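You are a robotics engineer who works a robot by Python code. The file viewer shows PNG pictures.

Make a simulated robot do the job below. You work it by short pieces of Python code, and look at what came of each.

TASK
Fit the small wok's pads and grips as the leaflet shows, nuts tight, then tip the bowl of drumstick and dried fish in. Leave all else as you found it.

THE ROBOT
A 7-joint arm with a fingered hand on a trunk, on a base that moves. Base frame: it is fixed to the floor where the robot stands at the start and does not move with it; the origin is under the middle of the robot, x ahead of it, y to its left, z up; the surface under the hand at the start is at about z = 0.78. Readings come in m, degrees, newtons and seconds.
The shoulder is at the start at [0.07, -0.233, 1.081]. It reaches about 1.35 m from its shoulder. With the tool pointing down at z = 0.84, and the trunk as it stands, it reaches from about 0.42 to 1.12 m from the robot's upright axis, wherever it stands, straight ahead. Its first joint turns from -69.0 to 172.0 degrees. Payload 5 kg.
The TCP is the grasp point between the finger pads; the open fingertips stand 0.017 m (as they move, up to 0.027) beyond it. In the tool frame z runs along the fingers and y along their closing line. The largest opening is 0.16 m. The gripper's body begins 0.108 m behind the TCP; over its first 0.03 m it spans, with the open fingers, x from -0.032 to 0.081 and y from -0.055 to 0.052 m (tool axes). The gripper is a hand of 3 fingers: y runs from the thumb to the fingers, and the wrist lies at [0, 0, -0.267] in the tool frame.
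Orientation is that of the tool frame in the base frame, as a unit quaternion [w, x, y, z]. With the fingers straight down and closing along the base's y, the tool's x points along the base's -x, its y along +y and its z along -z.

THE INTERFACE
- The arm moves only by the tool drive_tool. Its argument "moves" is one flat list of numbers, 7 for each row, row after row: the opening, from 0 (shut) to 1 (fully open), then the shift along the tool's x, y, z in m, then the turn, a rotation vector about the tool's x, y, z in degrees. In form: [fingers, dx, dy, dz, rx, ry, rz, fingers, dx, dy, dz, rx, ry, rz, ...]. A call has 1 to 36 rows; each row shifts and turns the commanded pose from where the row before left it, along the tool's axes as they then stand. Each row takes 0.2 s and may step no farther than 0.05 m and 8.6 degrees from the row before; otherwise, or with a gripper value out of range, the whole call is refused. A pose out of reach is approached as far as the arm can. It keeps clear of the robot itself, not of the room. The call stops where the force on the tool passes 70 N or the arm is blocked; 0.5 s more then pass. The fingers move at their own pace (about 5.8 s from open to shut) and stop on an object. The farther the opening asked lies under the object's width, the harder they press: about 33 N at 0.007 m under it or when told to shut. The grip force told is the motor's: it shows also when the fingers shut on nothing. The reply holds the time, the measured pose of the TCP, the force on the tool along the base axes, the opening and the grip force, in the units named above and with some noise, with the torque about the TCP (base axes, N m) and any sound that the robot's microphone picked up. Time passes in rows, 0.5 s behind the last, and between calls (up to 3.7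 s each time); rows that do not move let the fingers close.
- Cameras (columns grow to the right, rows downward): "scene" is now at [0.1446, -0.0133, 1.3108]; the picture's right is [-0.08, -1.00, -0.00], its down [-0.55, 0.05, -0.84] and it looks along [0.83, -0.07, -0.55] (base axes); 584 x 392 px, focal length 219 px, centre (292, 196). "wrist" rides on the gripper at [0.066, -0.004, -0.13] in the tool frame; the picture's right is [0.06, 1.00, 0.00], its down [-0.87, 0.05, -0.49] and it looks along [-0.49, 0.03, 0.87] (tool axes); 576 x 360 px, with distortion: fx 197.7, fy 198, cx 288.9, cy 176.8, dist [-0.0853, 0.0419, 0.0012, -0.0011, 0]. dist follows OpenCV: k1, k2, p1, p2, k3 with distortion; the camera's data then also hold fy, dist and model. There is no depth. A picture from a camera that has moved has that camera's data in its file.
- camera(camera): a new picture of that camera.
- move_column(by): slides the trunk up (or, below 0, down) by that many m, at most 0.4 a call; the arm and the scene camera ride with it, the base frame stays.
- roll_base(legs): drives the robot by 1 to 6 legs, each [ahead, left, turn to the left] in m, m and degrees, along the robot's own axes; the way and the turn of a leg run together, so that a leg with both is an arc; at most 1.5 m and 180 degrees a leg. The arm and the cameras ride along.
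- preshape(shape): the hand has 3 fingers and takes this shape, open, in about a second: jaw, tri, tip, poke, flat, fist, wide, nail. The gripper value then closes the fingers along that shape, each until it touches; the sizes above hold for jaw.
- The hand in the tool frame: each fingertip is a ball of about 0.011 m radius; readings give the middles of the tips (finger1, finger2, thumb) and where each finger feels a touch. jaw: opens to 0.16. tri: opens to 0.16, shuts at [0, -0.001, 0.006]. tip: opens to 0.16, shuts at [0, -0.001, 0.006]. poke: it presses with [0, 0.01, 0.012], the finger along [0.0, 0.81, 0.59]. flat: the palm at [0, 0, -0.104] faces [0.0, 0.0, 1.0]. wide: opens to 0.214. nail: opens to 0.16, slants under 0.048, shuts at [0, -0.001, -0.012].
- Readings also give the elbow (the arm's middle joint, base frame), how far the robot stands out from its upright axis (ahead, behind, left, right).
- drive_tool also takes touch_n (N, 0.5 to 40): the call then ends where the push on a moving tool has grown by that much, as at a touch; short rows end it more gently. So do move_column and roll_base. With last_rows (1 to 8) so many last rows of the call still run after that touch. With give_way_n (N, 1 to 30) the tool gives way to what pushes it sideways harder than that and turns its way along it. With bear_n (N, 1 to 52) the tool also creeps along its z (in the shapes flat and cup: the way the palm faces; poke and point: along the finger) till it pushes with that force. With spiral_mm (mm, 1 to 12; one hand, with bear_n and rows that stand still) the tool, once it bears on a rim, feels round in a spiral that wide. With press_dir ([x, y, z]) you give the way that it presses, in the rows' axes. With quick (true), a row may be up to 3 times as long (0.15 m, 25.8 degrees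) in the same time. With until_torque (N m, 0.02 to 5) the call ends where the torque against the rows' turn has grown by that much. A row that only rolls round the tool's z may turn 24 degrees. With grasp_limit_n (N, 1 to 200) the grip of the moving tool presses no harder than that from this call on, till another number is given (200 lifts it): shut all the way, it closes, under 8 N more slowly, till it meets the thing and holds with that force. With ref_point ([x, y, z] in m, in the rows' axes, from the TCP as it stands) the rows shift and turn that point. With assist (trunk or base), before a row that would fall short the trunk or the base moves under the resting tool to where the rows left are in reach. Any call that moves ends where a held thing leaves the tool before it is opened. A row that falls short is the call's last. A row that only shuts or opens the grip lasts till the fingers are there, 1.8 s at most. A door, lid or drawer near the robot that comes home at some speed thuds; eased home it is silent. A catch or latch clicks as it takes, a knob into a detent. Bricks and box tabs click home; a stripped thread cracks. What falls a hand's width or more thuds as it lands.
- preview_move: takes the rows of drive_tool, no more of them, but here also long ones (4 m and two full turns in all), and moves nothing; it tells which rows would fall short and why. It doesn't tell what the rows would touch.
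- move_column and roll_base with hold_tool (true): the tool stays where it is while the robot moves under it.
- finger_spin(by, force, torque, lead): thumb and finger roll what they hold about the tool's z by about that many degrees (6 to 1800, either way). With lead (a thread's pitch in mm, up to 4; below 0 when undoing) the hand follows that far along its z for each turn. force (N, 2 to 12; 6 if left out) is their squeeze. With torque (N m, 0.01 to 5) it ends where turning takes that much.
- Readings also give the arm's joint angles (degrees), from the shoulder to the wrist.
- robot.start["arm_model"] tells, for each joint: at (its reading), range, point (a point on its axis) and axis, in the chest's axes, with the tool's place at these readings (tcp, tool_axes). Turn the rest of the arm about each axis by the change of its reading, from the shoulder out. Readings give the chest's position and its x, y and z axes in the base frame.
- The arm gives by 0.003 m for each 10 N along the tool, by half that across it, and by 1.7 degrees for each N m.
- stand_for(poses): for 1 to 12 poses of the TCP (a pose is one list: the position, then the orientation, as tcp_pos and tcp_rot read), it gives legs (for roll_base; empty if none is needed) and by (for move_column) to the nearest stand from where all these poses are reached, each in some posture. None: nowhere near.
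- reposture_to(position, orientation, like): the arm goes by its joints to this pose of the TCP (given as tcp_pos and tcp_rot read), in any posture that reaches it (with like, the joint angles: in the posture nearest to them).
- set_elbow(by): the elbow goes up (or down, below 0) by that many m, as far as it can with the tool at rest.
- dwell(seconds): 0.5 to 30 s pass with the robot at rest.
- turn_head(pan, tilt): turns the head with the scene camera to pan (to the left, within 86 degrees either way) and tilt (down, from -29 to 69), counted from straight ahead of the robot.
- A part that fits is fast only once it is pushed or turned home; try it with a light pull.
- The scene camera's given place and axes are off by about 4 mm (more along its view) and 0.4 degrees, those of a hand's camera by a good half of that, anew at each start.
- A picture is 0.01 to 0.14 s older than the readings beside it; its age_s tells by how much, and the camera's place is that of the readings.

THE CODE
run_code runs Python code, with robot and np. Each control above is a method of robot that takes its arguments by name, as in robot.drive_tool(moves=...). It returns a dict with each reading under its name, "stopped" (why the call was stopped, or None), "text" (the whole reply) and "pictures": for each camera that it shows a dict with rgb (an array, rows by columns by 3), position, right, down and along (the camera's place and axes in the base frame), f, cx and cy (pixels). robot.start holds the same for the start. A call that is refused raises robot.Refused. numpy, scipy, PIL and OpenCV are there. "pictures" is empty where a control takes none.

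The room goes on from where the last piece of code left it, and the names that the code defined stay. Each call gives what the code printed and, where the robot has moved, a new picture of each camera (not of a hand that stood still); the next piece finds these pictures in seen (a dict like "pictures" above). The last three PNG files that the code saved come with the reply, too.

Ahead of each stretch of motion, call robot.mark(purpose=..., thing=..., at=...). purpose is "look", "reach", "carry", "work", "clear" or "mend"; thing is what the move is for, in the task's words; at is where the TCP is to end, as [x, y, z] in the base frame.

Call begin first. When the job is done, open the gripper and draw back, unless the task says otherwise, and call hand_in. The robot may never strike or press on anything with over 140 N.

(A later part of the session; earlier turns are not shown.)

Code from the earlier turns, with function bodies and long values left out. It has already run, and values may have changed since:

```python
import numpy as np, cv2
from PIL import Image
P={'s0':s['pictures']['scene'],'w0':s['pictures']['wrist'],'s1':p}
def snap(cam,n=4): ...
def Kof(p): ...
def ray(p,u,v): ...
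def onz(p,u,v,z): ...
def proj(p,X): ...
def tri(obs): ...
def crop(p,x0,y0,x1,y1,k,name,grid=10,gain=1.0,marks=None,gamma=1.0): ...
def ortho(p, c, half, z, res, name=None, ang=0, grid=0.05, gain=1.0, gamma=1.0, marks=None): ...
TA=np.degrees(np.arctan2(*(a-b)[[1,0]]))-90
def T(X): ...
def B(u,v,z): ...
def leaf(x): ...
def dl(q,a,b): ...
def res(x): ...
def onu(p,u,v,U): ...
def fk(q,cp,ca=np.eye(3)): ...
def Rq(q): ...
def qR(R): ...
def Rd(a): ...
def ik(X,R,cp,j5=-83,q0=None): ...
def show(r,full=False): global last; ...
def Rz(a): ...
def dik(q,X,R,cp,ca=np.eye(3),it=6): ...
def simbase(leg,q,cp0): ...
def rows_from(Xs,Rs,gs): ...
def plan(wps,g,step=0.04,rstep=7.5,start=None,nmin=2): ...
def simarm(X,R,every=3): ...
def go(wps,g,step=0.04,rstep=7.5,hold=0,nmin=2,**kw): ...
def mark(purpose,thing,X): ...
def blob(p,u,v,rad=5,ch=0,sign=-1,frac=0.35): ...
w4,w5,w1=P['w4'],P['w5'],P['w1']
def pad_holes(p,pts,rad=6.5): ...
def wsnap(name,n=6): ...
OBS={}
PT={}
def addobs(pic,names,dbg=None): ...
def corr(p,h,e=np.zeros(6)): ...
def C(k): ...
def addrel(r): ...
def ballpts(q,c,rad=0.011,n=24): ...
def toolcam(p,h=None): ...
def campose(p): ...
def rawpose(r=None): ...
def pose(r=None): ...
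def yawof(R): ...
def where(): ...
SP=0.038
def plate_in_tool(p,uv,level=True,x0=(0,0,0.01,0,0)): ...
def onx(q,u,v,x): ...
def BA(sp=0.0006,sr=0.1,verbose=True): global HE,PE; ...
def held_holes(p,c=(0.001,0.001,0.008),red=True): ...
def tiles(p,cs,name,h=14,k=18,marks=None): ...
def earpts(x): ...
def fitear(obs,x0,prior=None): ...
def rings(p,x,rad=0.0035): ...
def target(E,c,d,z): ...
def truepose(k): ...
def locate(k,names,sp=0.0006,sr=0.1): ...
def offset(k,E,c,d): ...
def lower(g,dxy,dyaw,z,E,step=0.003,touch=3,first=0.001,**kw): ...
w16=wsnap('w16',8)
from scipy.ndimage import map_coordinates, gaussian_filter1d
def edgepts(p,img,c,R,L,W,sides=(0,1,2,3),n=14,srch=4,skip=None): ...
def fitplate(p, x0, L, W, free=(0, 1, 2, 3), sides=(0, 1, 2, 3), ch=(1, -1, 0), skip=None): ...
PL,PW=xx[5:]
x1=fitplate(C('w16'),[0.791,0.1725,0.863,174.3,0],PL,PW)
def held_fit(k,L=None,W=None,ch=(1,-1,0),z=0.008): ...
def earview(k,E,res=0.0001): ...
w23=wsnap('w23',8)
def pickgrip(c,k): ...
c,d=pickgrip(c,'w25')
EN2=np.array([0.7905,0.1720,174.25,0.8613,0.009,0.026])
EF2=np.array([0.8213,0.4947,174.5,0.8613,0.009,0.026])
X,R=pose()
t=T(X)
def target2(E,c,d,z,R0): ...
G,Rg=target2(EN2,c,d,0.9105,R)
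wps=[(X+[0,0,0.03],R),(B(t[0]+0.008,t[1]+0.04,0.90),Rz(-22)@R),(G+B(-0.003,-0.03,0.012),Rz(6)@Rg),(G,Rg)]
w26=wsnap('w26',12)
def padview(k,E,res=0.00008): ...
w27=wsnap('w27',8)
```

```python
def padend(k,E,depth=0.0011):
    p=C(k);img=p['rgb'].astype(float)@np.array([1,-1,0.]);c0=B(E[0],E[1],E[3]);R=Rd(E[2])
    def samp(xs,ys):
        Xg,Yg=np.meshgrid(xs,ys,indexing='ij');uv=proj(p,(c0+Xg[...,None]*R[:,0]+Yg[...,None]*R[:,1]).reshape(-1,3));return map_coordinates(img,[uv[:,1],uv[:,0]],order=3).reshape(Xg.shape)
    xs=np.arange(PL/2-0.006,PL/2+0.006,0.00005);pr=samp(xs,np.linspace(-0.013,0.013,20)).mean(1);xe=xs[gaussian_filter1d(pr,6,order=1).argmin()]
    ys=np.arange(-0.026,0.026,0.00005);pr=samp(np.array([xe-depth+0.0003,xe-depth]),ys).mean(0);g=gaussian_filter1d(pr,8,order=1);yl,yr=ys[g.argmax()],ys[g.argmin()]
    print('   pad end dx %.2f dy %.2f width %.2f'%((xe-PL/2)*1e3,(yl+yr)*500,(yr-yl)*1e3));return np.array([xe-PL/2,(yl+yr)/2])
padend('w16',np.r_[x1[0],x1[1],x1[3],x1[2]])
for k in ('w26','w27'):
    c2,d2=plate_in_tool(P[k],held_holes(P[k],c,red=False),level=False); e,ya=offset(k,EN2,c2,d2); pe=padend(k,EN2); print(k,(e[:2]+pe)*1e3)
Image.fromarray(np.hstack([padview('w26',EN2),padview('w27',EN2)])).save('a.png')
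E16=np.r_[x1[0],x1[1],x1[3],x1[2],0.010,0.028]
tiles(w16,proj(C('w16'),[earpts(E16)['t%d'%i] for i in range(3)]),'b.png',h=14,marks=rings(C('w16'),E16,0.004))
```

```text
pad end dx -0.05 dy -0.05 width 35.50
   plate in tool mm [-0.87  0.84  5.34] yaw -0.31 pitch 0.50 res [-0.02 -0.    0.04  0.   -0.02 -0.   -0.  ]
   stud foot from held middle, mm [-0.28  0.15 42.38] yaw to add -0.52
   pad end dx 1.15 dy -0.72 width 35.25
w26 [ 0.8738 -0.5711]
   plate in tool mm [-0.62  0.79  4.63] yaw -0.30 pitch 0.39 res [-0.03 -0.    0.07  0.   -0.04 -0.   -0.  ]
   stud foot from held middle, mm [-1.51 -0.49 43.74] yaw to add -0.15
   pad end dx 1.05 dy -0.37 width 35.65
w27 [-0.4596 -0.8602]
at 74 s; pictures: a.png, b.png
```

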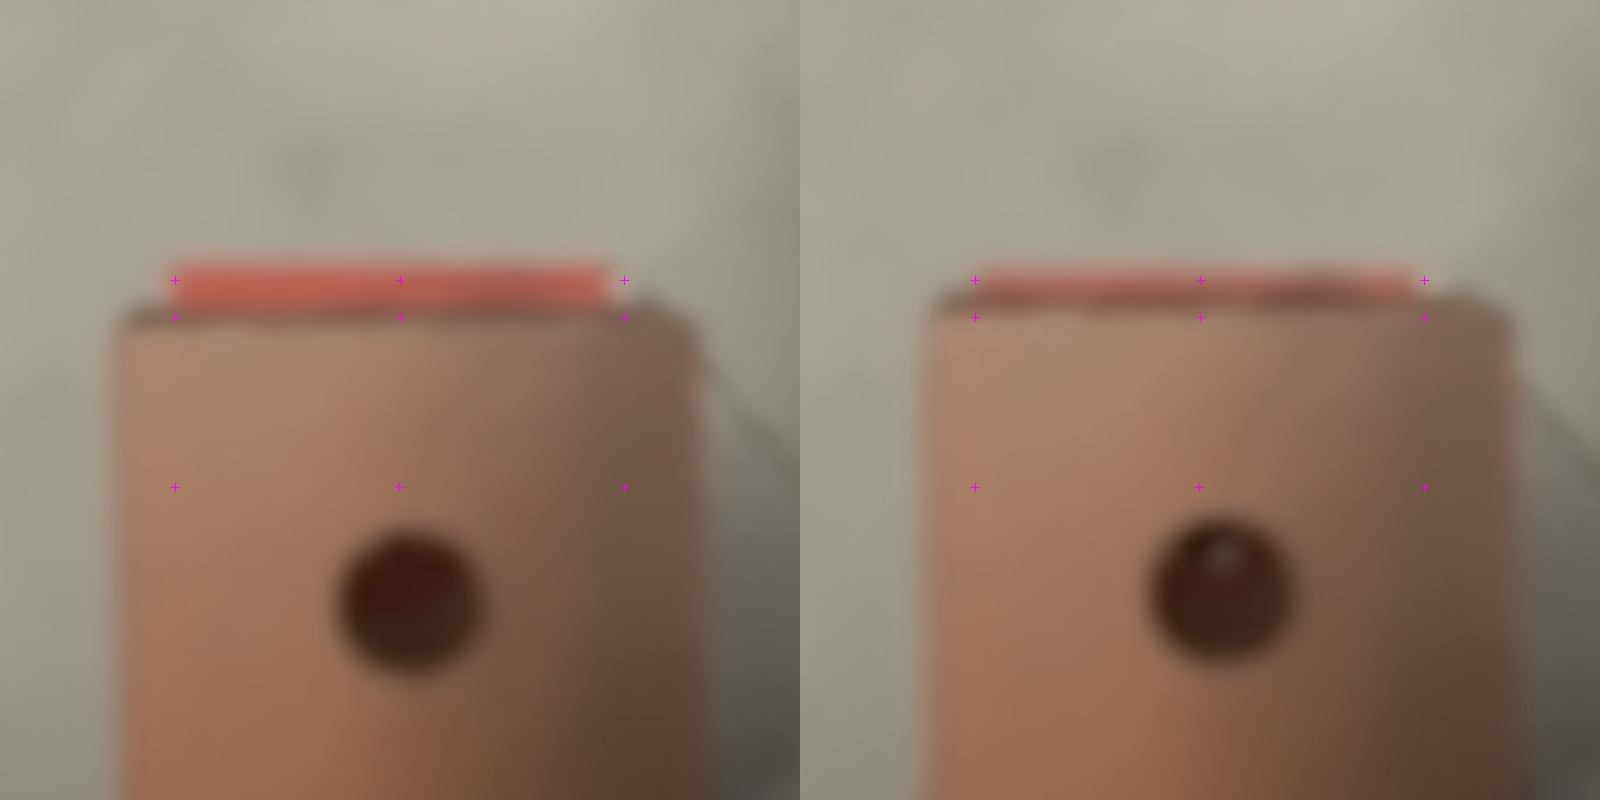

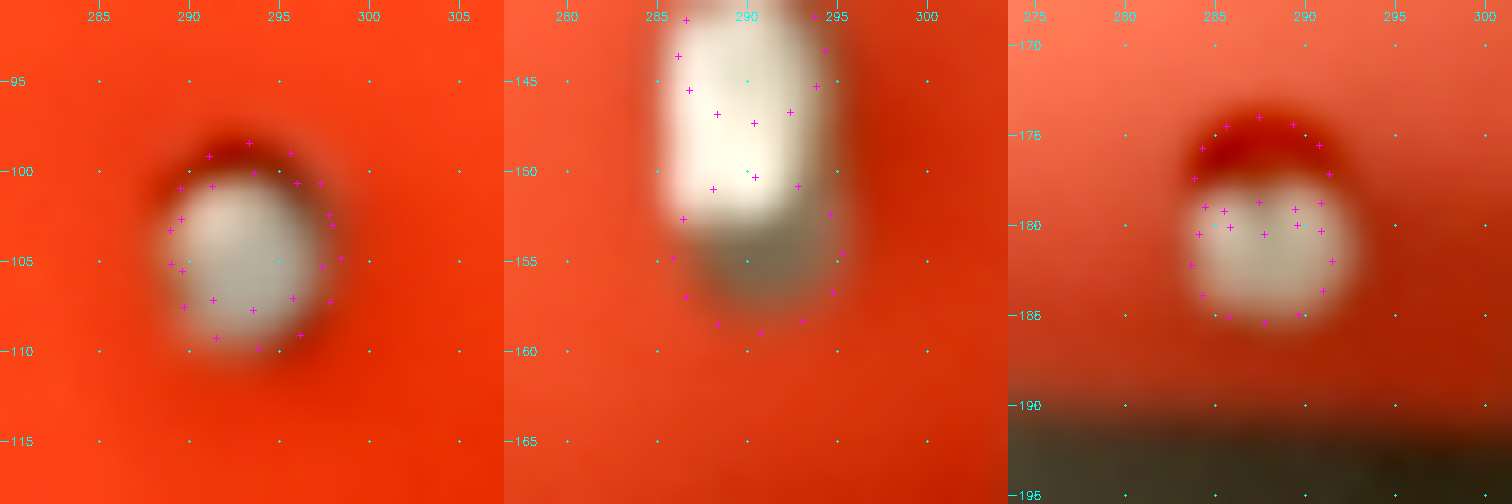

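```python
def gripoff(k,E,corr_,yaw):
    c2,d2=plate_in_tool(P[k],held_holes(P[k],c,red=False),level=False); e,ya=offset(k,E,c2,d2); pe=padend(k,E)
    o=e[:2]+pe+corr_; ya+=yaw-E[2]; print(k,'offset mm',(o*1e3).round(2),'yaw %.2f'%ya); return o,ya
r=robot.drive_tool(moves=[0.15,-0.0007,-0.0012,0,0,0,-0.3, 0.15,0,0,0,0,0,0]); show(r); where()
w28=wsnap('w28',10); o,ya=gripoff('w28',EN2,np.array([-0.0002,-0.0003]),174.7)
if np.linalg.norm(o)<0.0006:
    r=lower(0.15,o*0.7,ya*0.7,0.878,EN2,touch=3.5,first=0.0003,step=0.0025)
    w29=wsnap('w29',8); crop(w29,200,70,400,240,7,'a.png',grid=10,gamma=0.8)
```

```text
t 74.5 stop None | uvz [0.788  0.1719 0.9079] yaw 174.1 z-axis [-0.003 -0.009 -1.   ] | F [-0.4  0.9  0.8] M [-0.   -0.03 -0.03] w 0.032 gf 14.0
   q [112.0, 32.4, -117.7, 96.5, -73.2, 16.2, 78.0] elbow [ 0.57 -0.18  1.38] chest z 1.2122
    fingertips: [[0.015, 0.0272, 0.0064], [-0.0146, 0.0273, 0.0063], [0.0002, -0.0254, 0.0049]]
    touch: [[0.0149, 0.0195, 0.0064], [-0.0143, 0.0197, 0.0064], [-0.0003, -0.0171, 0.0053]]
    joints allow a turn about the tool's z of: [90.0, -260.0]
    stops so far: 1
   cam-tcp [0.7882 0.1713 0.9079] yaw 174.12 z [-0.0036 -0.0114 -0.9999]
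   plate in tool mm [-0.57  0.79  4.36] yaw -0.30 pitch 0.27 res [-0.03 -0.    0.07  0.   -0.04 -0.   -0.  ]
   stud foot from held middle, mm [-1.69  0.18 42.23] yaw to add -0.17
   pad end dx 1.50 dy 0.18 width 35.25
w28 offset mm [-0.39  0.06] yaw 0.28
t 75.9 stop stopped in row 5: the force on the tool changed by as much as was asked; the commanded pose now lies on the row's line, as far along as the tool got | uvz [0.7885 0.172  0.9079] yaw 174.1 z-axis [-0.003 -0.009 -1.   ] | F [ 0.9  2.4 -1.6] M [ 0.08 -0.02  0.02] w 0.0319 gf 13.8
   q [111.9, 32.5, -117.6, 96.5, -73.2, 16.1, 77.9] elbow [ 0.57 -0.18  1.38] chest z 1.2121
    fingertips: [[0.015, 0.0272, 0.0064], [-0.0146, 0.0273, 0.0063], [0.0002, -0.0254, 0.0049]]
    touch: [[0.015, 0.0195, 0.006], [-0.0144, 0.0183, 0.0057], [0.0004, -0.0176, 0.0048]]
    joints allow a turn about the tool's z of: [90.0, -260.0]
    stops so far: 1
    stopped in row 5: the force on the tool changed by as much as was asked; the commanded pose now lies on the row's line, as far along as the tool got
   cam-tcp [0.7882 0.1698 0.9076] yaw 174.05 z [-0.0048 -0.0106 -0.9999]
at 76 s; pictures: scene, wrist, a.png
```

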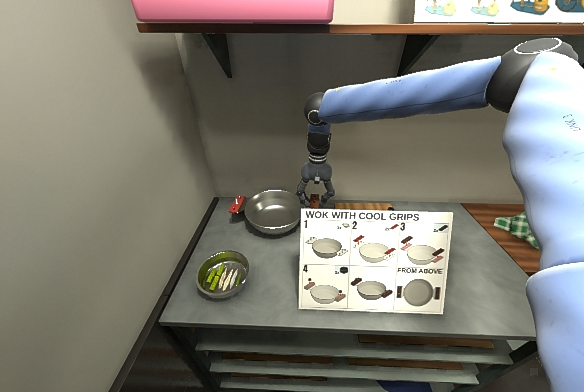

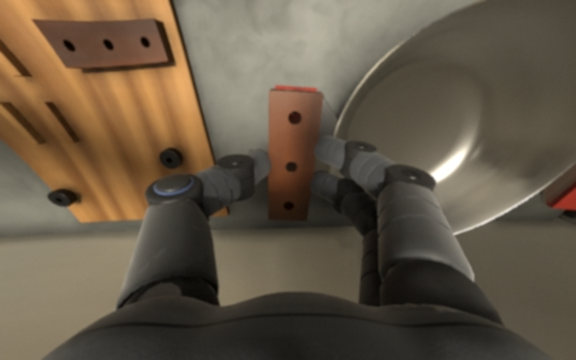

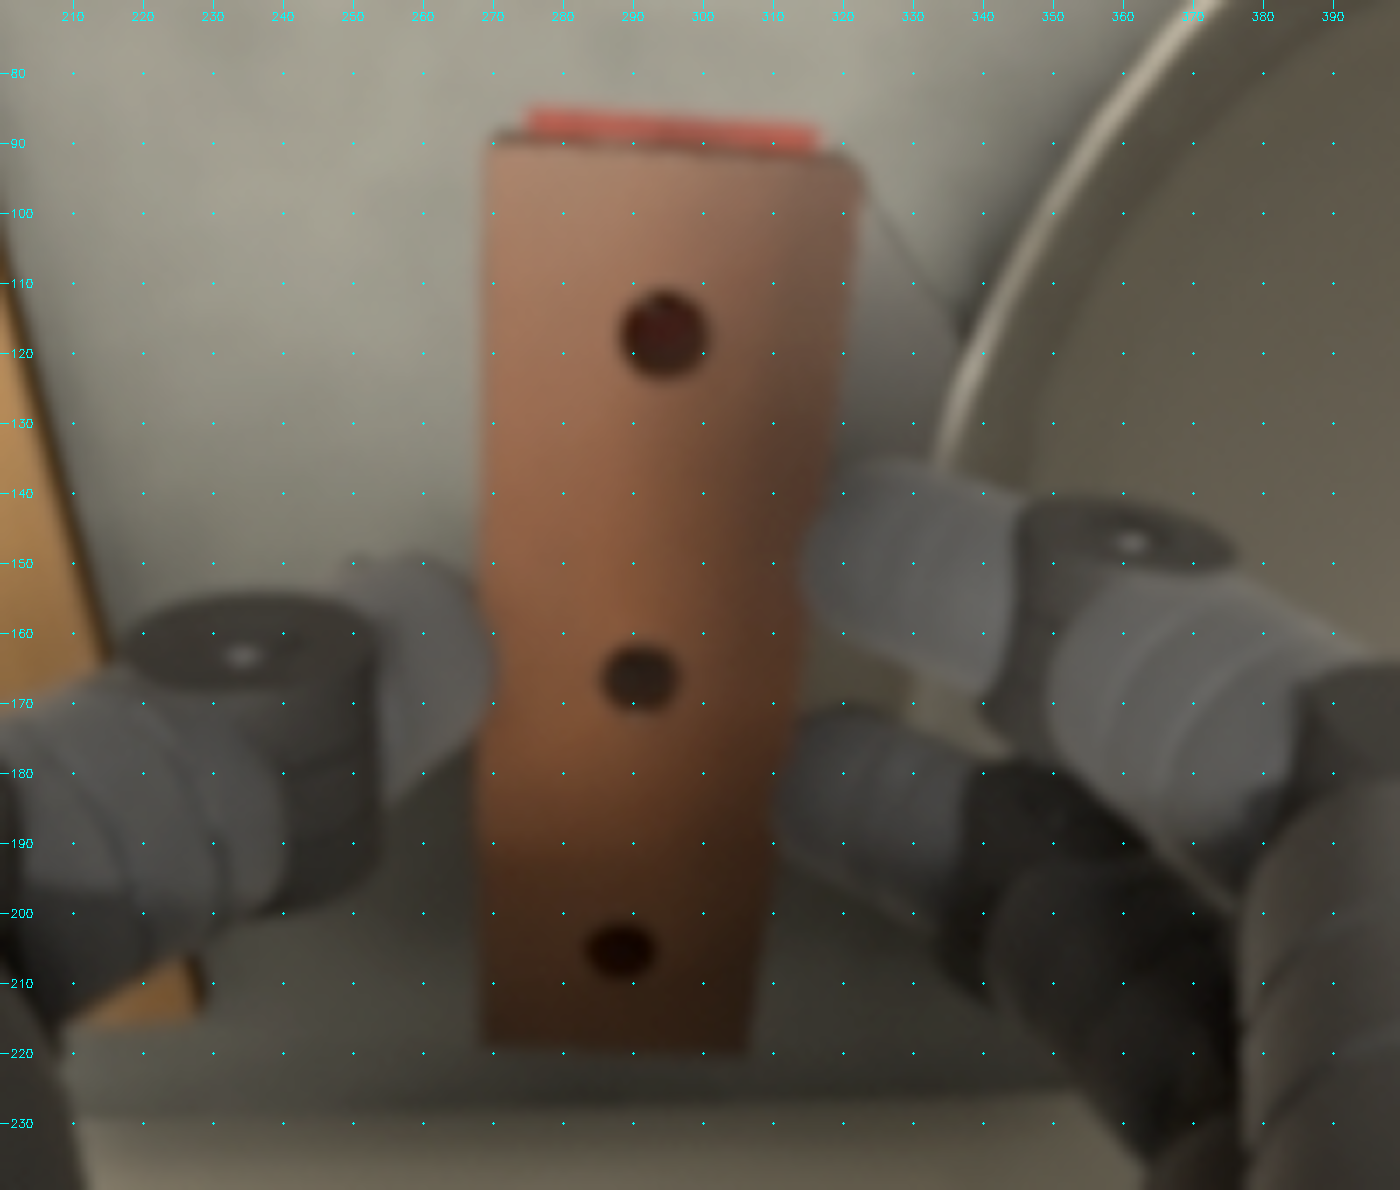

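```python
o,ya=gripoff('w29',EN2,np.array([-0.0002,-0.0003]),174.7)
for k in ('w26','w27','w28','w29'):
    locate(k,['gB0','gB1','gB2','n1']); o,ya=gripoff(k,EN2,np.array([-0.0002,-0.0003]),174.7)
ims=[]
for k in ('w26','w27','w28','w29'):
    ims.append(ortho(C(k),B(EF2[0],EF2[1],0),0.08,0.8613,0.0004,None,ang=TA,grid=0,marks=[B(*EF2[:2],0)+Rd(EF2[2])@[a,b,0] for a in (PL/2,0,-PL/2) for b in (-PW/2,PW/2)]))
Image.fromarray(np.hstack(ims)).save('a.png')
```

```text
plate in tool mm [-0.75  1.03  4.97] yaw -0.28 pitch 0.49 res [-0.02 -0.    0.05  0.   -0.03 -0.   -0.  ]
   stud foot from held middle, mm [-1.38  1.4  41.34] yaw to add -0.08
   pad end dx 2.00 dy -0.80 width 35.60
w29 offset mm [0.42 0.3 ] yaw 0.37
   pose fix [-0.07 -0.07  0.34] [ 0.11  0.13 -0.28] res [ 0.03  0.3  -0.41  0.05 -0.11 -0.05  2.21 -0.49]
   plate in tool mm [-0.87  0.84  5.34] yaw -0.31 pitch 0.50 res [-0.02 -0.    0.04  0.   -0.02 -0.   -0.  ]
   stud foot from held middle, mm [-0.45 -0.08 41.91] yaw to add -0.83
   pad end dx 1.45 dy -0.85 width 35.20
w26 offset mm [ 0.8  -1.23] yaw -0.38
   pose fix [ 0.05 -0.46  0.89] [ 0.14  0.3  -0.12] res [ 0.18  0.17 -0.44  0.02 -0.23  0.08  1.65 -0.97]
   plate in tool mm [-0.62  0.79  4.63] yaw -0.30 pitch 0.39 res [-0.03 -0.    0.07  0.   -0.04 -0.   -0.  ]
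   stud foot from held middle, mm [-1.86 -1.3  42.57] yaw to add -0.40
   pad end dx 1.60 dy 0.35 width 35.50
w27 offset mm [-0.46 -1.25] yaw 0.05
   pose fix [-0.23 -0.17  0.54] [ 0.11  0.16 -0.25] res [ 0.15  0.2  -0.44  0.06 -0.27  0.02  2.15 -0.65]
   plate in tool mm [-0.57  0.79  4.36] yaw -0.30 pitch 0.27 res [-0.03 -0.    0.07  0.   -0.04 -0.   -0.  ]
   stud foot from held middle, mm [-1.87  0.04 41.54] yaw to add -0.46
   pad end dx 1.80 dy 0.05 width 35.10
w28 offset mm [-0.27 -0.21] yaw -0.01
   pose fix [0.03 0.04 1.37] [ 0.06  0.27 -0.22] res [ 0.09  0.22 -0.45  0.04 -0.12  0.12  1.36 -1.2 ]
   plate in tool mm [-0.75  1.03  4.97] yaw -0.28 pitch 0.49 res [-0.02 -0.    0.05  0.   -0.03 -0.   -0.  ]
   stud foot from held middle, mm [-0.87  0.64 40.09] yaw to add -0.41
   pad end dx 1.65 dy -0.25 width 35.40
w29 offset mm [0.58 0.09] yaw 0.04
at 76 s; pictures: a.png
```

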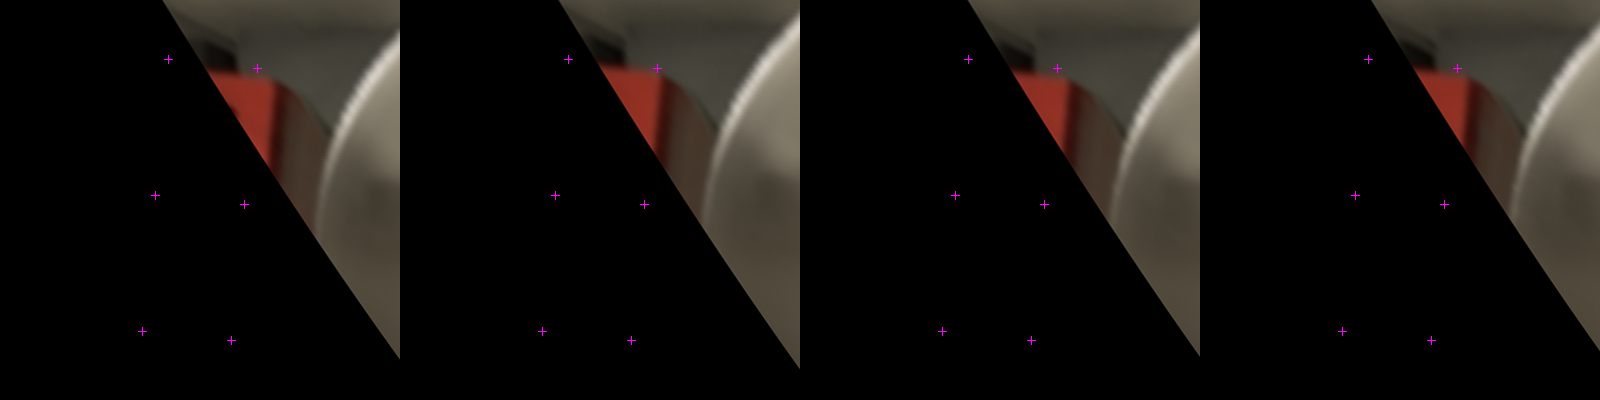

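```python
del OBS['n1']['w26'],OBS['n1']['w27'],OBS['n1']['w28'],OBS['n1']['w29']
r=lower(0.15,(0.0001,0.0007),0.1,0.893,EN2,touch=5,first=0.0002,step=0.002)
w30=wsnap('w30',8); o,ya=gripoff('w30',EN2,np.array([-0.0002,-0.0003]),174.7); crop(w30,200,70,400,240,6,'a.png',grid=10,gamma=0.8)
```

```text
t 78.3 stop None | uvz [0.7882 0.1708 0.8923] yaw 174.6 z-axis [-0.004 -0.008 -1.   ] | F [1.2 1.2 0. ] M [ 0.03  0.01 -0.01] w 0.0323 gf 14.1
   q [110.8, 32.6, -117.6, 96.5, -72.6, 15.2, 77.5] elbow [ 0.57 -0.18  1.37] chest z 1.2122
    fingertips: [[0.015, 0.0272, 0.0064], [-0.0146, 0.0273, 0.0063], [0.0002, -0.0254, 0.0049]]
    touch: [[0.0151, 0.0193, 0.006], [-0.0154, 0.019, 0.0064], [0.0002, -0.0164, 0.0053]]
    joints allow a turn about the tool's z of: [90.0, -260.0]
    stops so far: 1
   cam-tcp [0.7885 0.1702 0.8927] yaw 174.57 z [-0.0054 -0.0088 -0.9999]
   plate in tool mm [-1.36  0.62  6.14] yaw -0.27 pitch 1.13 res [-0.31 -0.02  0.7   0.05 -0.39 -0.03 -0.  ]
   stud foot from held middle, mm [-0.48  1.39 25.22] yaw to add -0.60
   pad end dx 1.95 dy -0.17 width 35.45
w30 offset mm [1.27 0.92] yaw -0.15
at 78 s; pictures: scene, wrist, a.png
```

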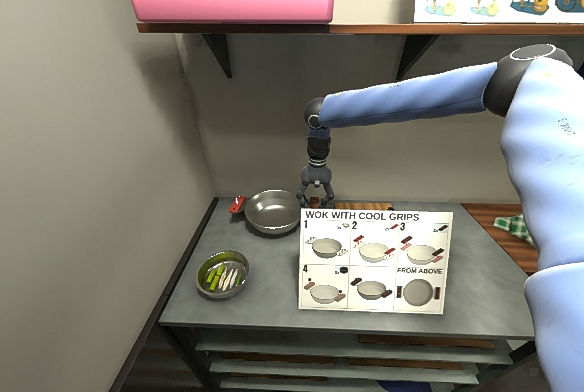

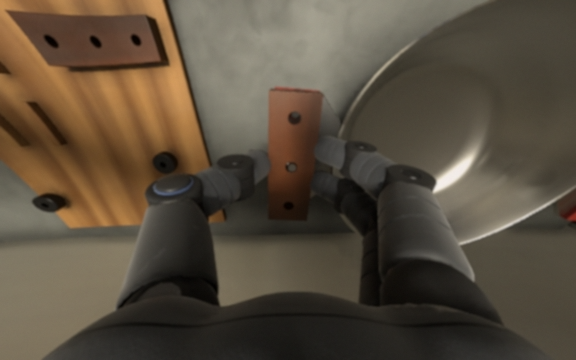

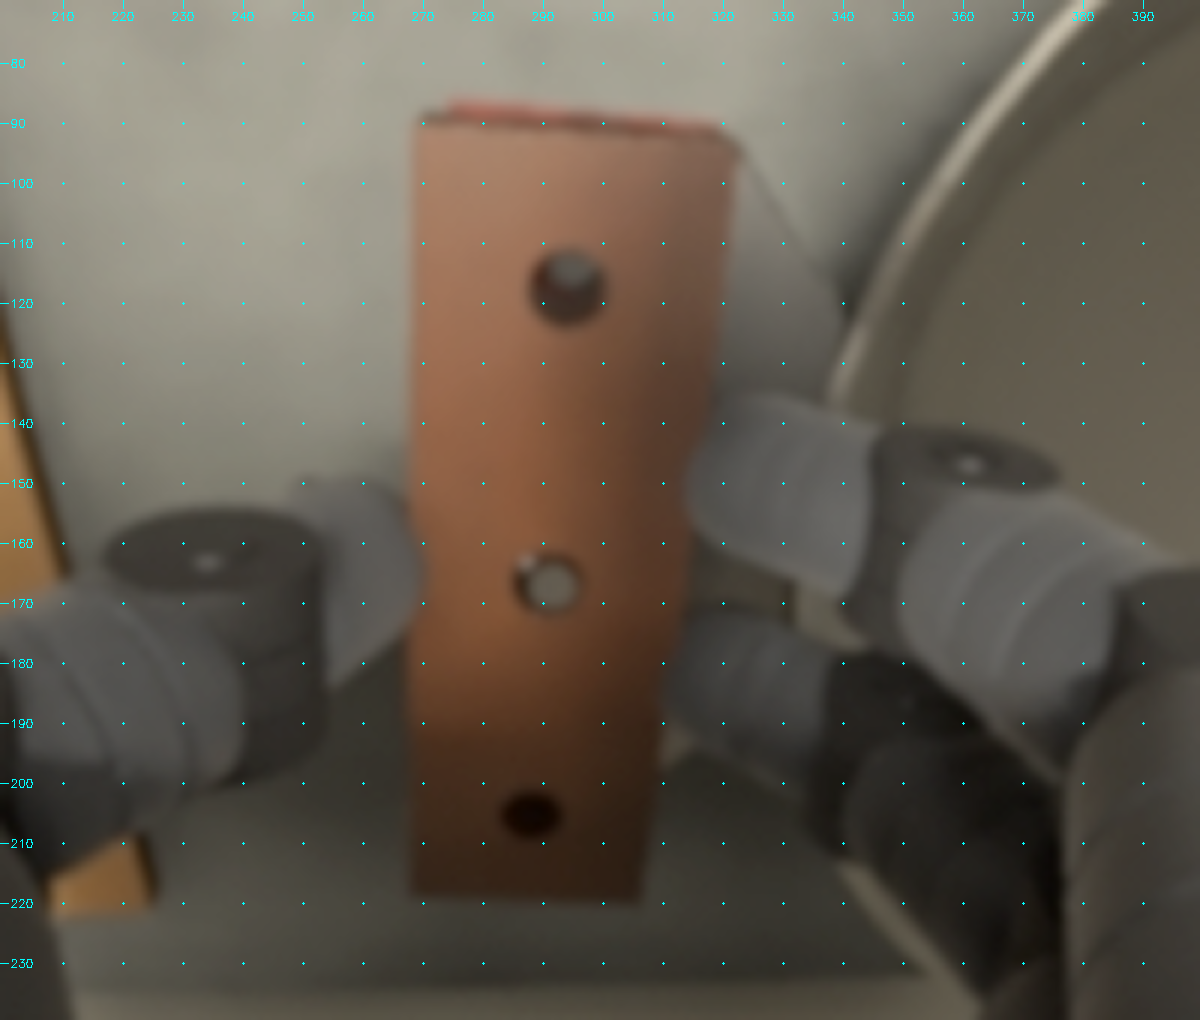

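```python
r=lower(0.15,(-0.0001,0.0006),0.0,0.877,EN2,touch=5,first=0.0002,step=0.002)
w31=wsnap('w31',8); crop(w31,200,70,400,240,6,'a.png',grid=10,gamma=0.8)
```

```text
t 81.0 stop stopped in row 10: the force on the tool changed by as much as was asked; the commanded pose now lies on the row's line, as far along as the tool got | uvz [0.7885 0.172  0.8795] yaw 174.5 z-axis [-0.004 -0.008 -1.   ] | F [-0.1  1.9  1.8] M [ 0.07 -0.05 -0.04] w 0.0329 gf 13.7
   q [109.7, 32.6, -117.6, 96.3, -72.1, 14.3, 77.5] elbow [ 0.57 -0.18  1.36] chest z 1.2122
    fingertips: [[0.015, 0.0272, 0.0064], [-0.0146, 0.0273, 0.0063], [0.0004, -0.027, 0.006]]
    touch: [[0.015, 0.0189, 0.0056], [-0.0158, 0.019, 0.006], [-0.0004, -0.0175, 0.0037]]
    joints allow a turn about the tool's z of: [90.0, -260.0]
    stops so far: 1
    stopped in row 10: the force on the tool changed by as much as was asked; the commanded pose now lies on the row's line, as far along as the tool got
   cam-tcp [0.7895 0.1712 0.8796] yaw 174.48 z [-0.0048 -0.0071 -1.    ]
at 81 s; pictures: scene, wrist, a.png
```

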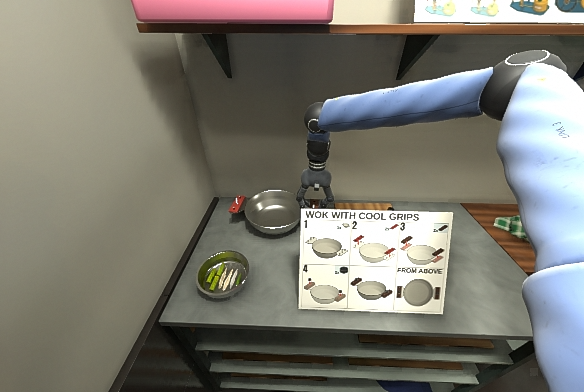

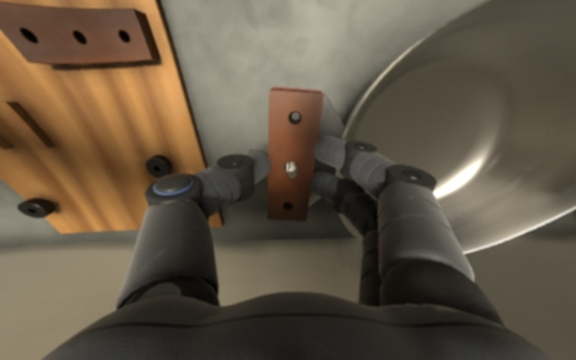

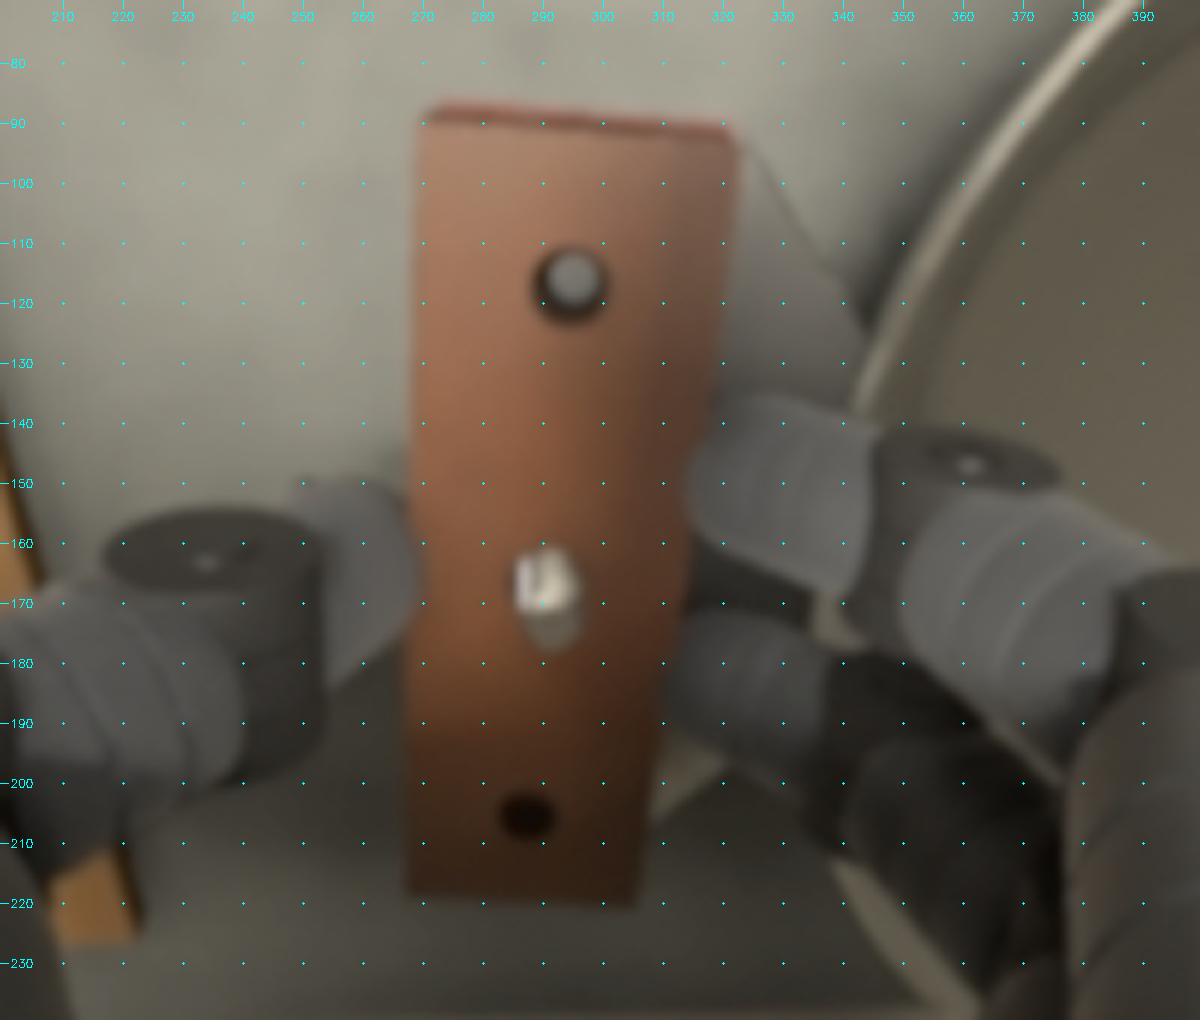

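```python
X,R=pose(); U=X.copy();U[2]=0.914
mark('clear','first grip',U)
r=robot.drive_tool(moves=[0.28,0,0,-0.0003,0,0,0]*2+[0.28,0,0,-0.005,0,0,0, 0.28,0,0,-0.012,0,0,0, 0.28,0,0,-0.012,0,0,0,0.28,0,0,-0.005,0,0,0]); show(r); where()
w32=wsnap('w32',10); crop(w32,220,60,380,220,7,'a.png',grid=10,gamma=0.8)
R=Rd(271.6); G=PT['gB1']+0.0006*R[:,1]; G[2]=0.828
mark('reach','second grip',[G[0],G[1],0.81])
r=go([(B(0.775,0.10,0.912),Rd(205)),(B(0.70,0.0,0.865),Rd(266)),(G,R)],0.28,0.04,8,hold=1); where()
w33=wsnap('w33'); c,d=plate_in_tool(w33,held_holes(w33,(0,-0.001,0.024),red=False))
```

```text
t 83.5 stop None | uvz [0.7891 0.171  0.913 ] yaw 174.5 z-axis [-0.004 -0.008 -1.   ] | F [ 0.6 -0.1  0.4] M [0.01 0.01 0.  ] w 0.0447 gf 0.1
   q [114.2, 31.7, -120.8, 96.8, -70.9, 18.0, 78.0] elbow [ 0.56 -0.17  1.4 ] chest z 1.2127
    fingertips: [[0.0145, 0.0329, 0.0056], [-0.0148, 0.0323, 0.0057], [-0.0006, -0.0342, 0.0048]]
    joints allow a turn about the tool's z of: [90.0, -260.0]
    stops so far: 1
   cam-tcp [0.7881 0.17   0.914 ] yaw 174.53 z [-0.0068 -0.0085 -0.9999]
t 87.8 stop None | uvz [ 0.6911 -0.0111  0.8287] yaw 271.8 z-axis [-0.003 -0.001 -1.   ] | F [ 0.4 -0.  -0.3] M [ 0.05  0.02 -0.01] w 0.0447 gf 0.0
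   q [115.0, 51.8, -128.0, 113.4, -68.0, 6.7, -23.6] elbow [ 0.48 -0.35  1.35] chest z 1.2126
    fingertips: [[0.0145, 0.0329, 0.0056], [-0.0148, 0.0323, 0.0057], [-0.0006, -0.0342, 0.0048]]
    joints allow a turn about the tool's z of: [200.0, -150.0]
    stops so far: 1
   cam-tcp [ 0.692  -0.0115  0.8285] yaw 271.66 z [ 0.0004 -0.0037 -1.    ]
   plate in tool mm [-0.51  1.17 23.42] yaw 0.27 pitch 0.21 res [-0.04  0.02  0.08 -0.05 -0.05  0.03  0.01]
at 88 s; pictures: scene, wrist, a.png
```

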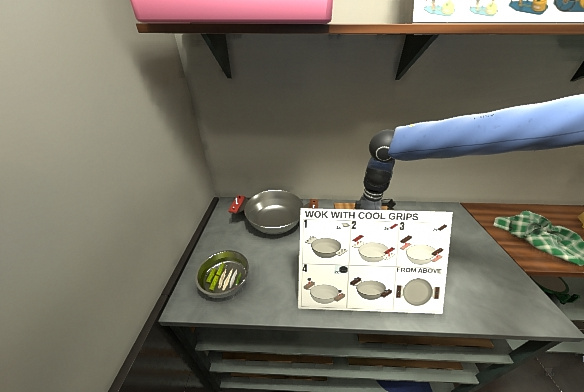

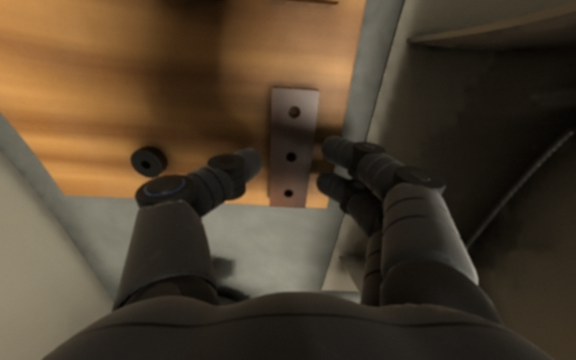

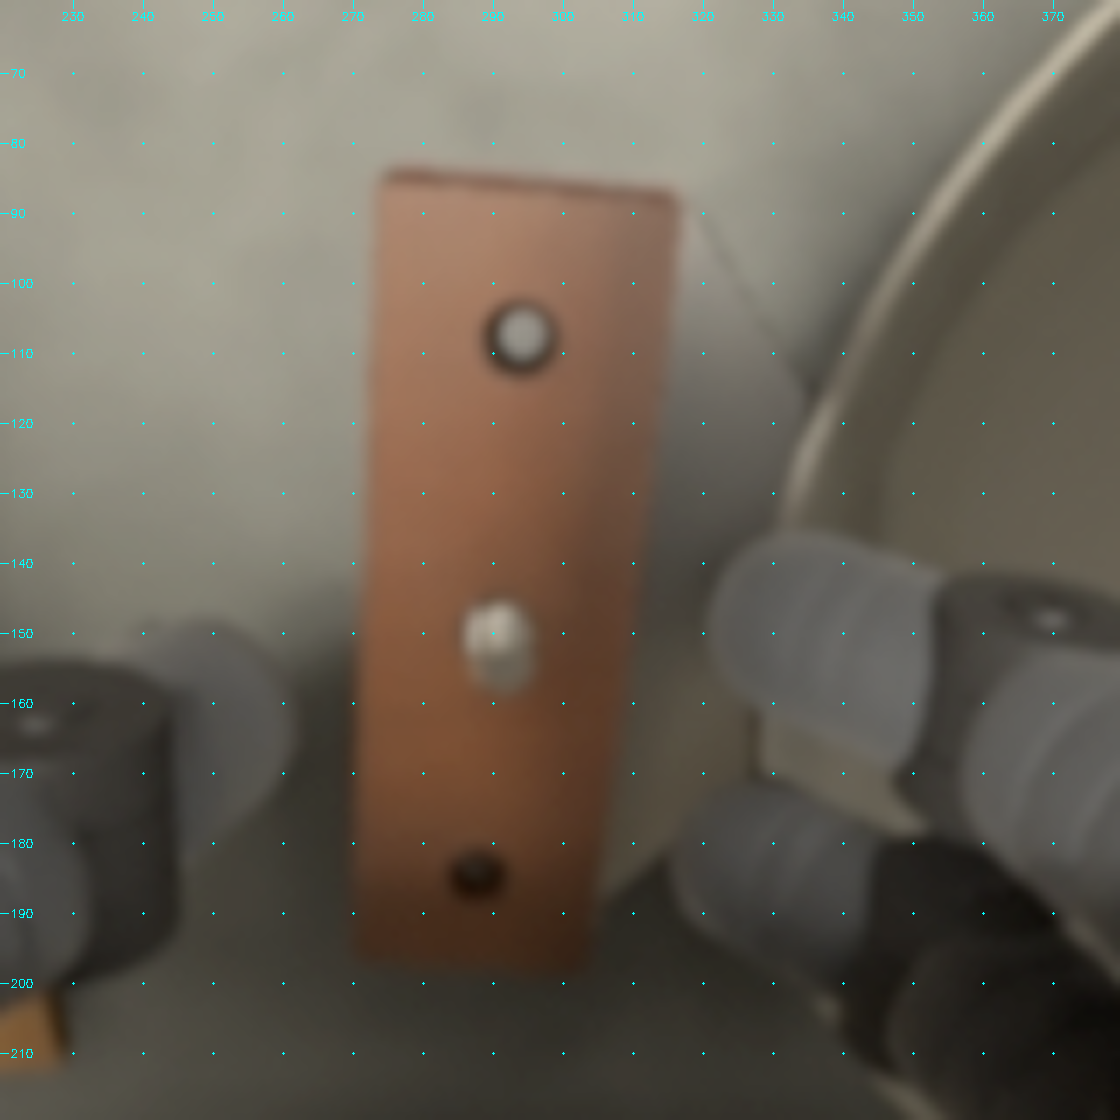

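```python
c,d=pickgrip(c,'w34')
x3=fitplate(C('w23'),[0.8213,0.4947,0.8614,174.4,0],PL,PW)
E23=np.r_[x3[0],x3[1],x3[3],x3[2],0.010,0.028]
padend('w23',E23)
tiles(w23,proj(C('w23'),[earpts(E23)['t%d'%i] for i in range(3)]),'b.png',h=14,marks=rings(C('w23'),E23,0.004))
```

```text
t 89.6 stop stopped in row 5: the force on the tool changed by as much as was asked; the commanded pose now lies on the row's line, as far along as the tool got | uvz [ 0.6893 -0.0094  0.8117] yaw 271.8 z-axis [-0.003 -0.001 -1.   ] | F [ 0.3 -0.7  0. ] M [ 0.03 -0.02 -0.04] w 0.0447 gf 0.0
   q [113.3, 51.6, -128.0, 113.3, -67.0, 5.4, -23.5] elbow [ 0.48 -0.34  1.34] chest z 1.2126
    fingertips: [[0.0145, 0.0329, 0.0056], [-0.0148, 0.0323, 0.0057], [-0.0006, -0.0342, 0.0048]]
    joints allow a turn about the tool's z of: [200.0, -150.0]
    stops so far: 1
    stopped in row 5: the force on the tool changed by as much as was asked; the commanded pose now lies on the row's line, as far along as the tool got
   cam-tcp [ 0.6891 -0.0117  0.8098] yaw 271.66 z [-0.0004 -0.0055 -1.    ]
   plate in tool mm [ 0.89 -0.93  5.32] yaw 0.36 pitch 0.32 res [-0.06 -0.01  0.13  0.03 -0.07 -0.02 -0.  ]
t 90.8 stop None | uvz [ 0.6893 -0.0094  0.8116] yaw 271.8 z-axis [-0.003 -0.001 -1.   ] | F [-0.2 -0.4  0.1] M [ 0.02 -0.01 -0.01] w 0.0317 gf 14.0
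   q [113.3, 51.6, -128.0, 113.4, -67.0, 5.3, -23.5] elbow [ 0.48 -0.34  1.34] chest z 1.2126
    mean force: [-0.12, 0.07, 0.39]
    fingertips: [[0.0151, 0.0257, 0.0055], [-0.0145, 0.0264, 0.0057], [0.0006, -0.0286, 0.0055]]
    touch: [[0.015, 0.0173, 0.0066], [-0.0151, 0.0172, 0.0064], [0.0005, -0.0189, 0.0047]]
    joints allow a turn about the tool's z of: [200.0, -150.0]
    stops so far: 1
   cam-tcp [ 0.689  -0.0118  0.8096] yaw 271.66 z [-0.     -0.0054 -1.    ]
   plate in tool mm [ 0.92 -0.13  4.96] yaw 0.50 pitch 0.31 res [-0.09  0.02  0.21 -0.05 -0.12  0.03  0.01]
   plate [  0.8214   0.4947   0.8607 174.4685   0.       0.1092   0.0358] rms mm 0.14
   pad end dx -0.05 dy 0.10 width 35.30
at 91 s; pictures: scene, wrist, b.png
```

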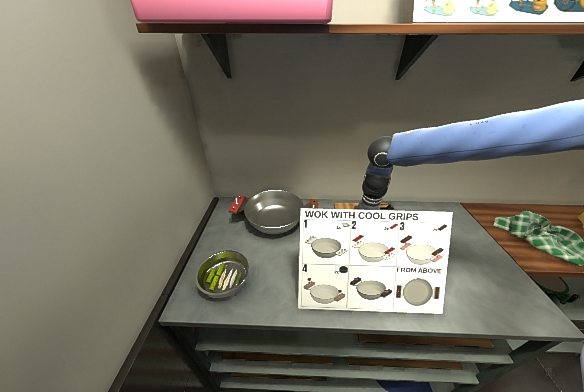

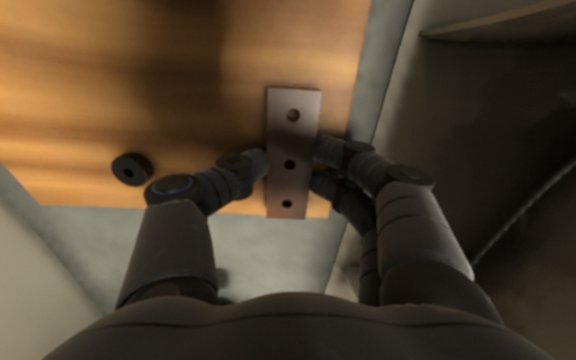

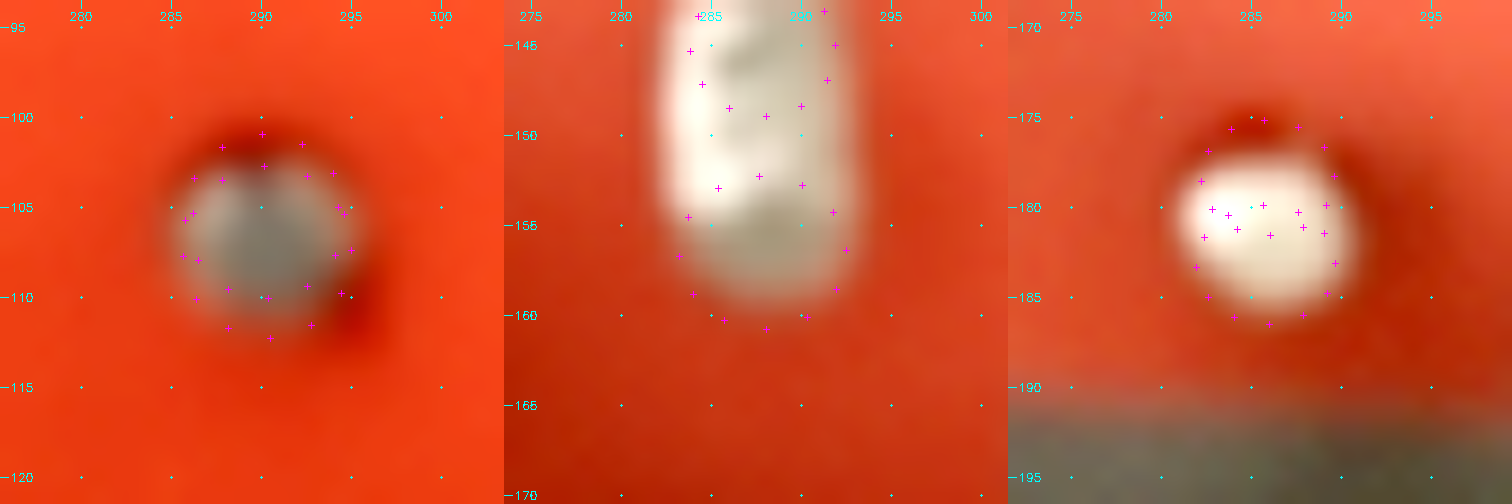

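```python
X,R=pose(); t=T(X); EF2=np.array([0.8213,0.4947,174.47,0.8611,0.010,0.028])
G,Rg=target2(np.r_[0.8208,0.4949,174.7],c,d,0.9125,R)
mark('carry','second grip',[G[0],G[1],0.88])
wps=[(X+[0,0,0.03],R),(B(t[0]+0.03,t[1]+0.05,0.905),Rz(-14)@R),(B(0.78,0.24,0.925),Rz(-55)@R),(G+B(-0.004,-0.04,0.008),Rz(4)@Rg),(G,Rg)]
r=go(wps,0.15,0.04,7.5,hold=1); where()
w35=wsnap('w35',12); cF=np.array([0.0003,0.0001]); o,ya=gripoff('w35',EF2,cF,174.7)
Image.fromarray(np.hstack([padview('w23',E23),padview('w35',EF2)])).save('a.png')
```

```text
t 95.2 stop None | uvz [0.824  0.4969 0.9164] yaw 175.3 z-axis [-0.007  0.002 -1.   ] | F [-0.1 -0.5 -0.4] M [-0.01  0.03 -0.01] w 0.0317 gf 14.6
   q [108.1, 0.0, -117.6, 65.8, -71.9, 27.7, 80.6] elbow [0.59 0.14 1.37] chest z 1.2109
    fingertips: [[0.0151, 0.0257, 0.0055], [-0.0151, 0.0248, 0.0054], [0.0006, -0.0286, 0.0055]]
    touch: [[0.0151, 0.0172, 0.0062], [-0.0146, 0.0168, 0.006], [0.0001, -0.0189, 0.0045]]
    joints allow a turn about the tool's z of: [90.0, -270.0]
    stops so far: 1
   cam-tcp [0.8237 0.4954 0.9158] yaw 175.37 z [-0.0085 -0.0001 -1.    ]
   plate in tool mm [ 3.02 -0.92  0.3 ] yaw -0.43 pitch -2.09 res [ 0.11  0.01 -0.25 -0.02  0.14  0.01  0.  ]
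   stud foot from held middle, mm [-0.69  0.07 54.47] yaw to add -1.33
   pad end dx -0.70 dy -0.10 width 35.30
w35 offset mm [-1.09  0.07] yaw -1.10
at 95 s; pictures: scene, wrist, a.png
```

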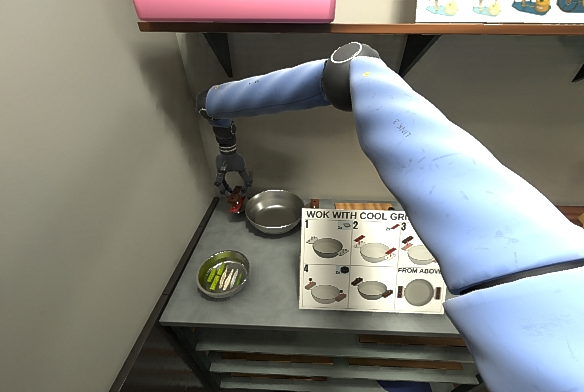

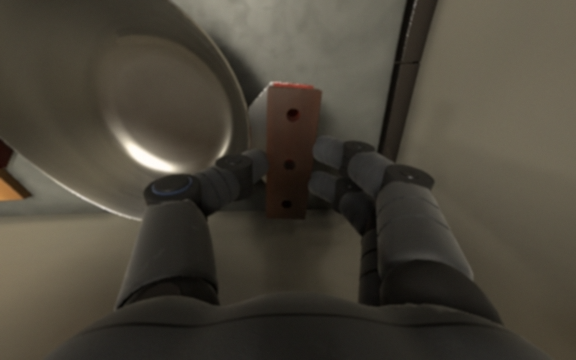

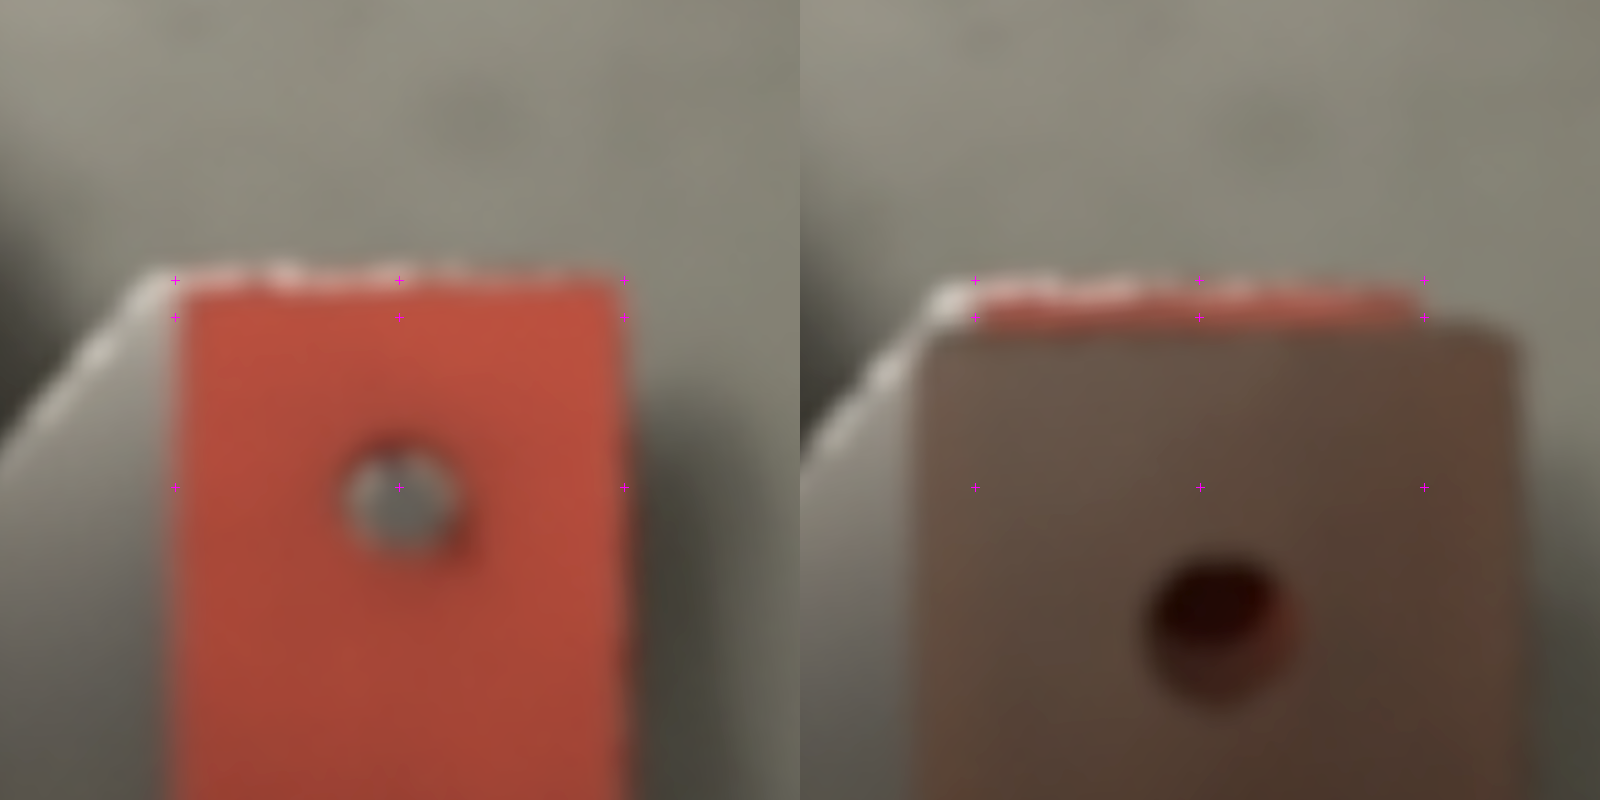

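```python
def gripmarks(c,yaw):
    q=toolcam(w1);R=Rz(yaw);t=np.linspace(0,2*np.pi,12,endpoint=False)
    L=[[k*SP+0.0045*np.cos(a),0.0045*np.sin(a),0] for k in(1,0,-1) for a in t]+[[a,b,0] for a in np.linspace(-PL/2,PL/2,11) for b in(-PW/2,PW/2)]+[[a,b,0] for a in (-PL/2,PL/2) for b in(-.009,0,.009)]
    return proj(q,np.array(c)+np.array(L)@R.T)
ims=[]
for p,cc,yy in ((P['w34'],[0.00092,-0.00013,0.00496],0.5),(w35,[0.00085,-0.0007,0.00496],-0.3)):
    crop(p,258,80,330,226,8,'/tmp/t.bmp',grid=0,gamma=0.6,marks=gripmarks(cc,yy));ims.append(np.array(Image.open('/tmp/t.bmp')))
Image.fromarray(np.hstack(ims)).save('a.png')
```

```text
at 95 s; pictures: a.png
```

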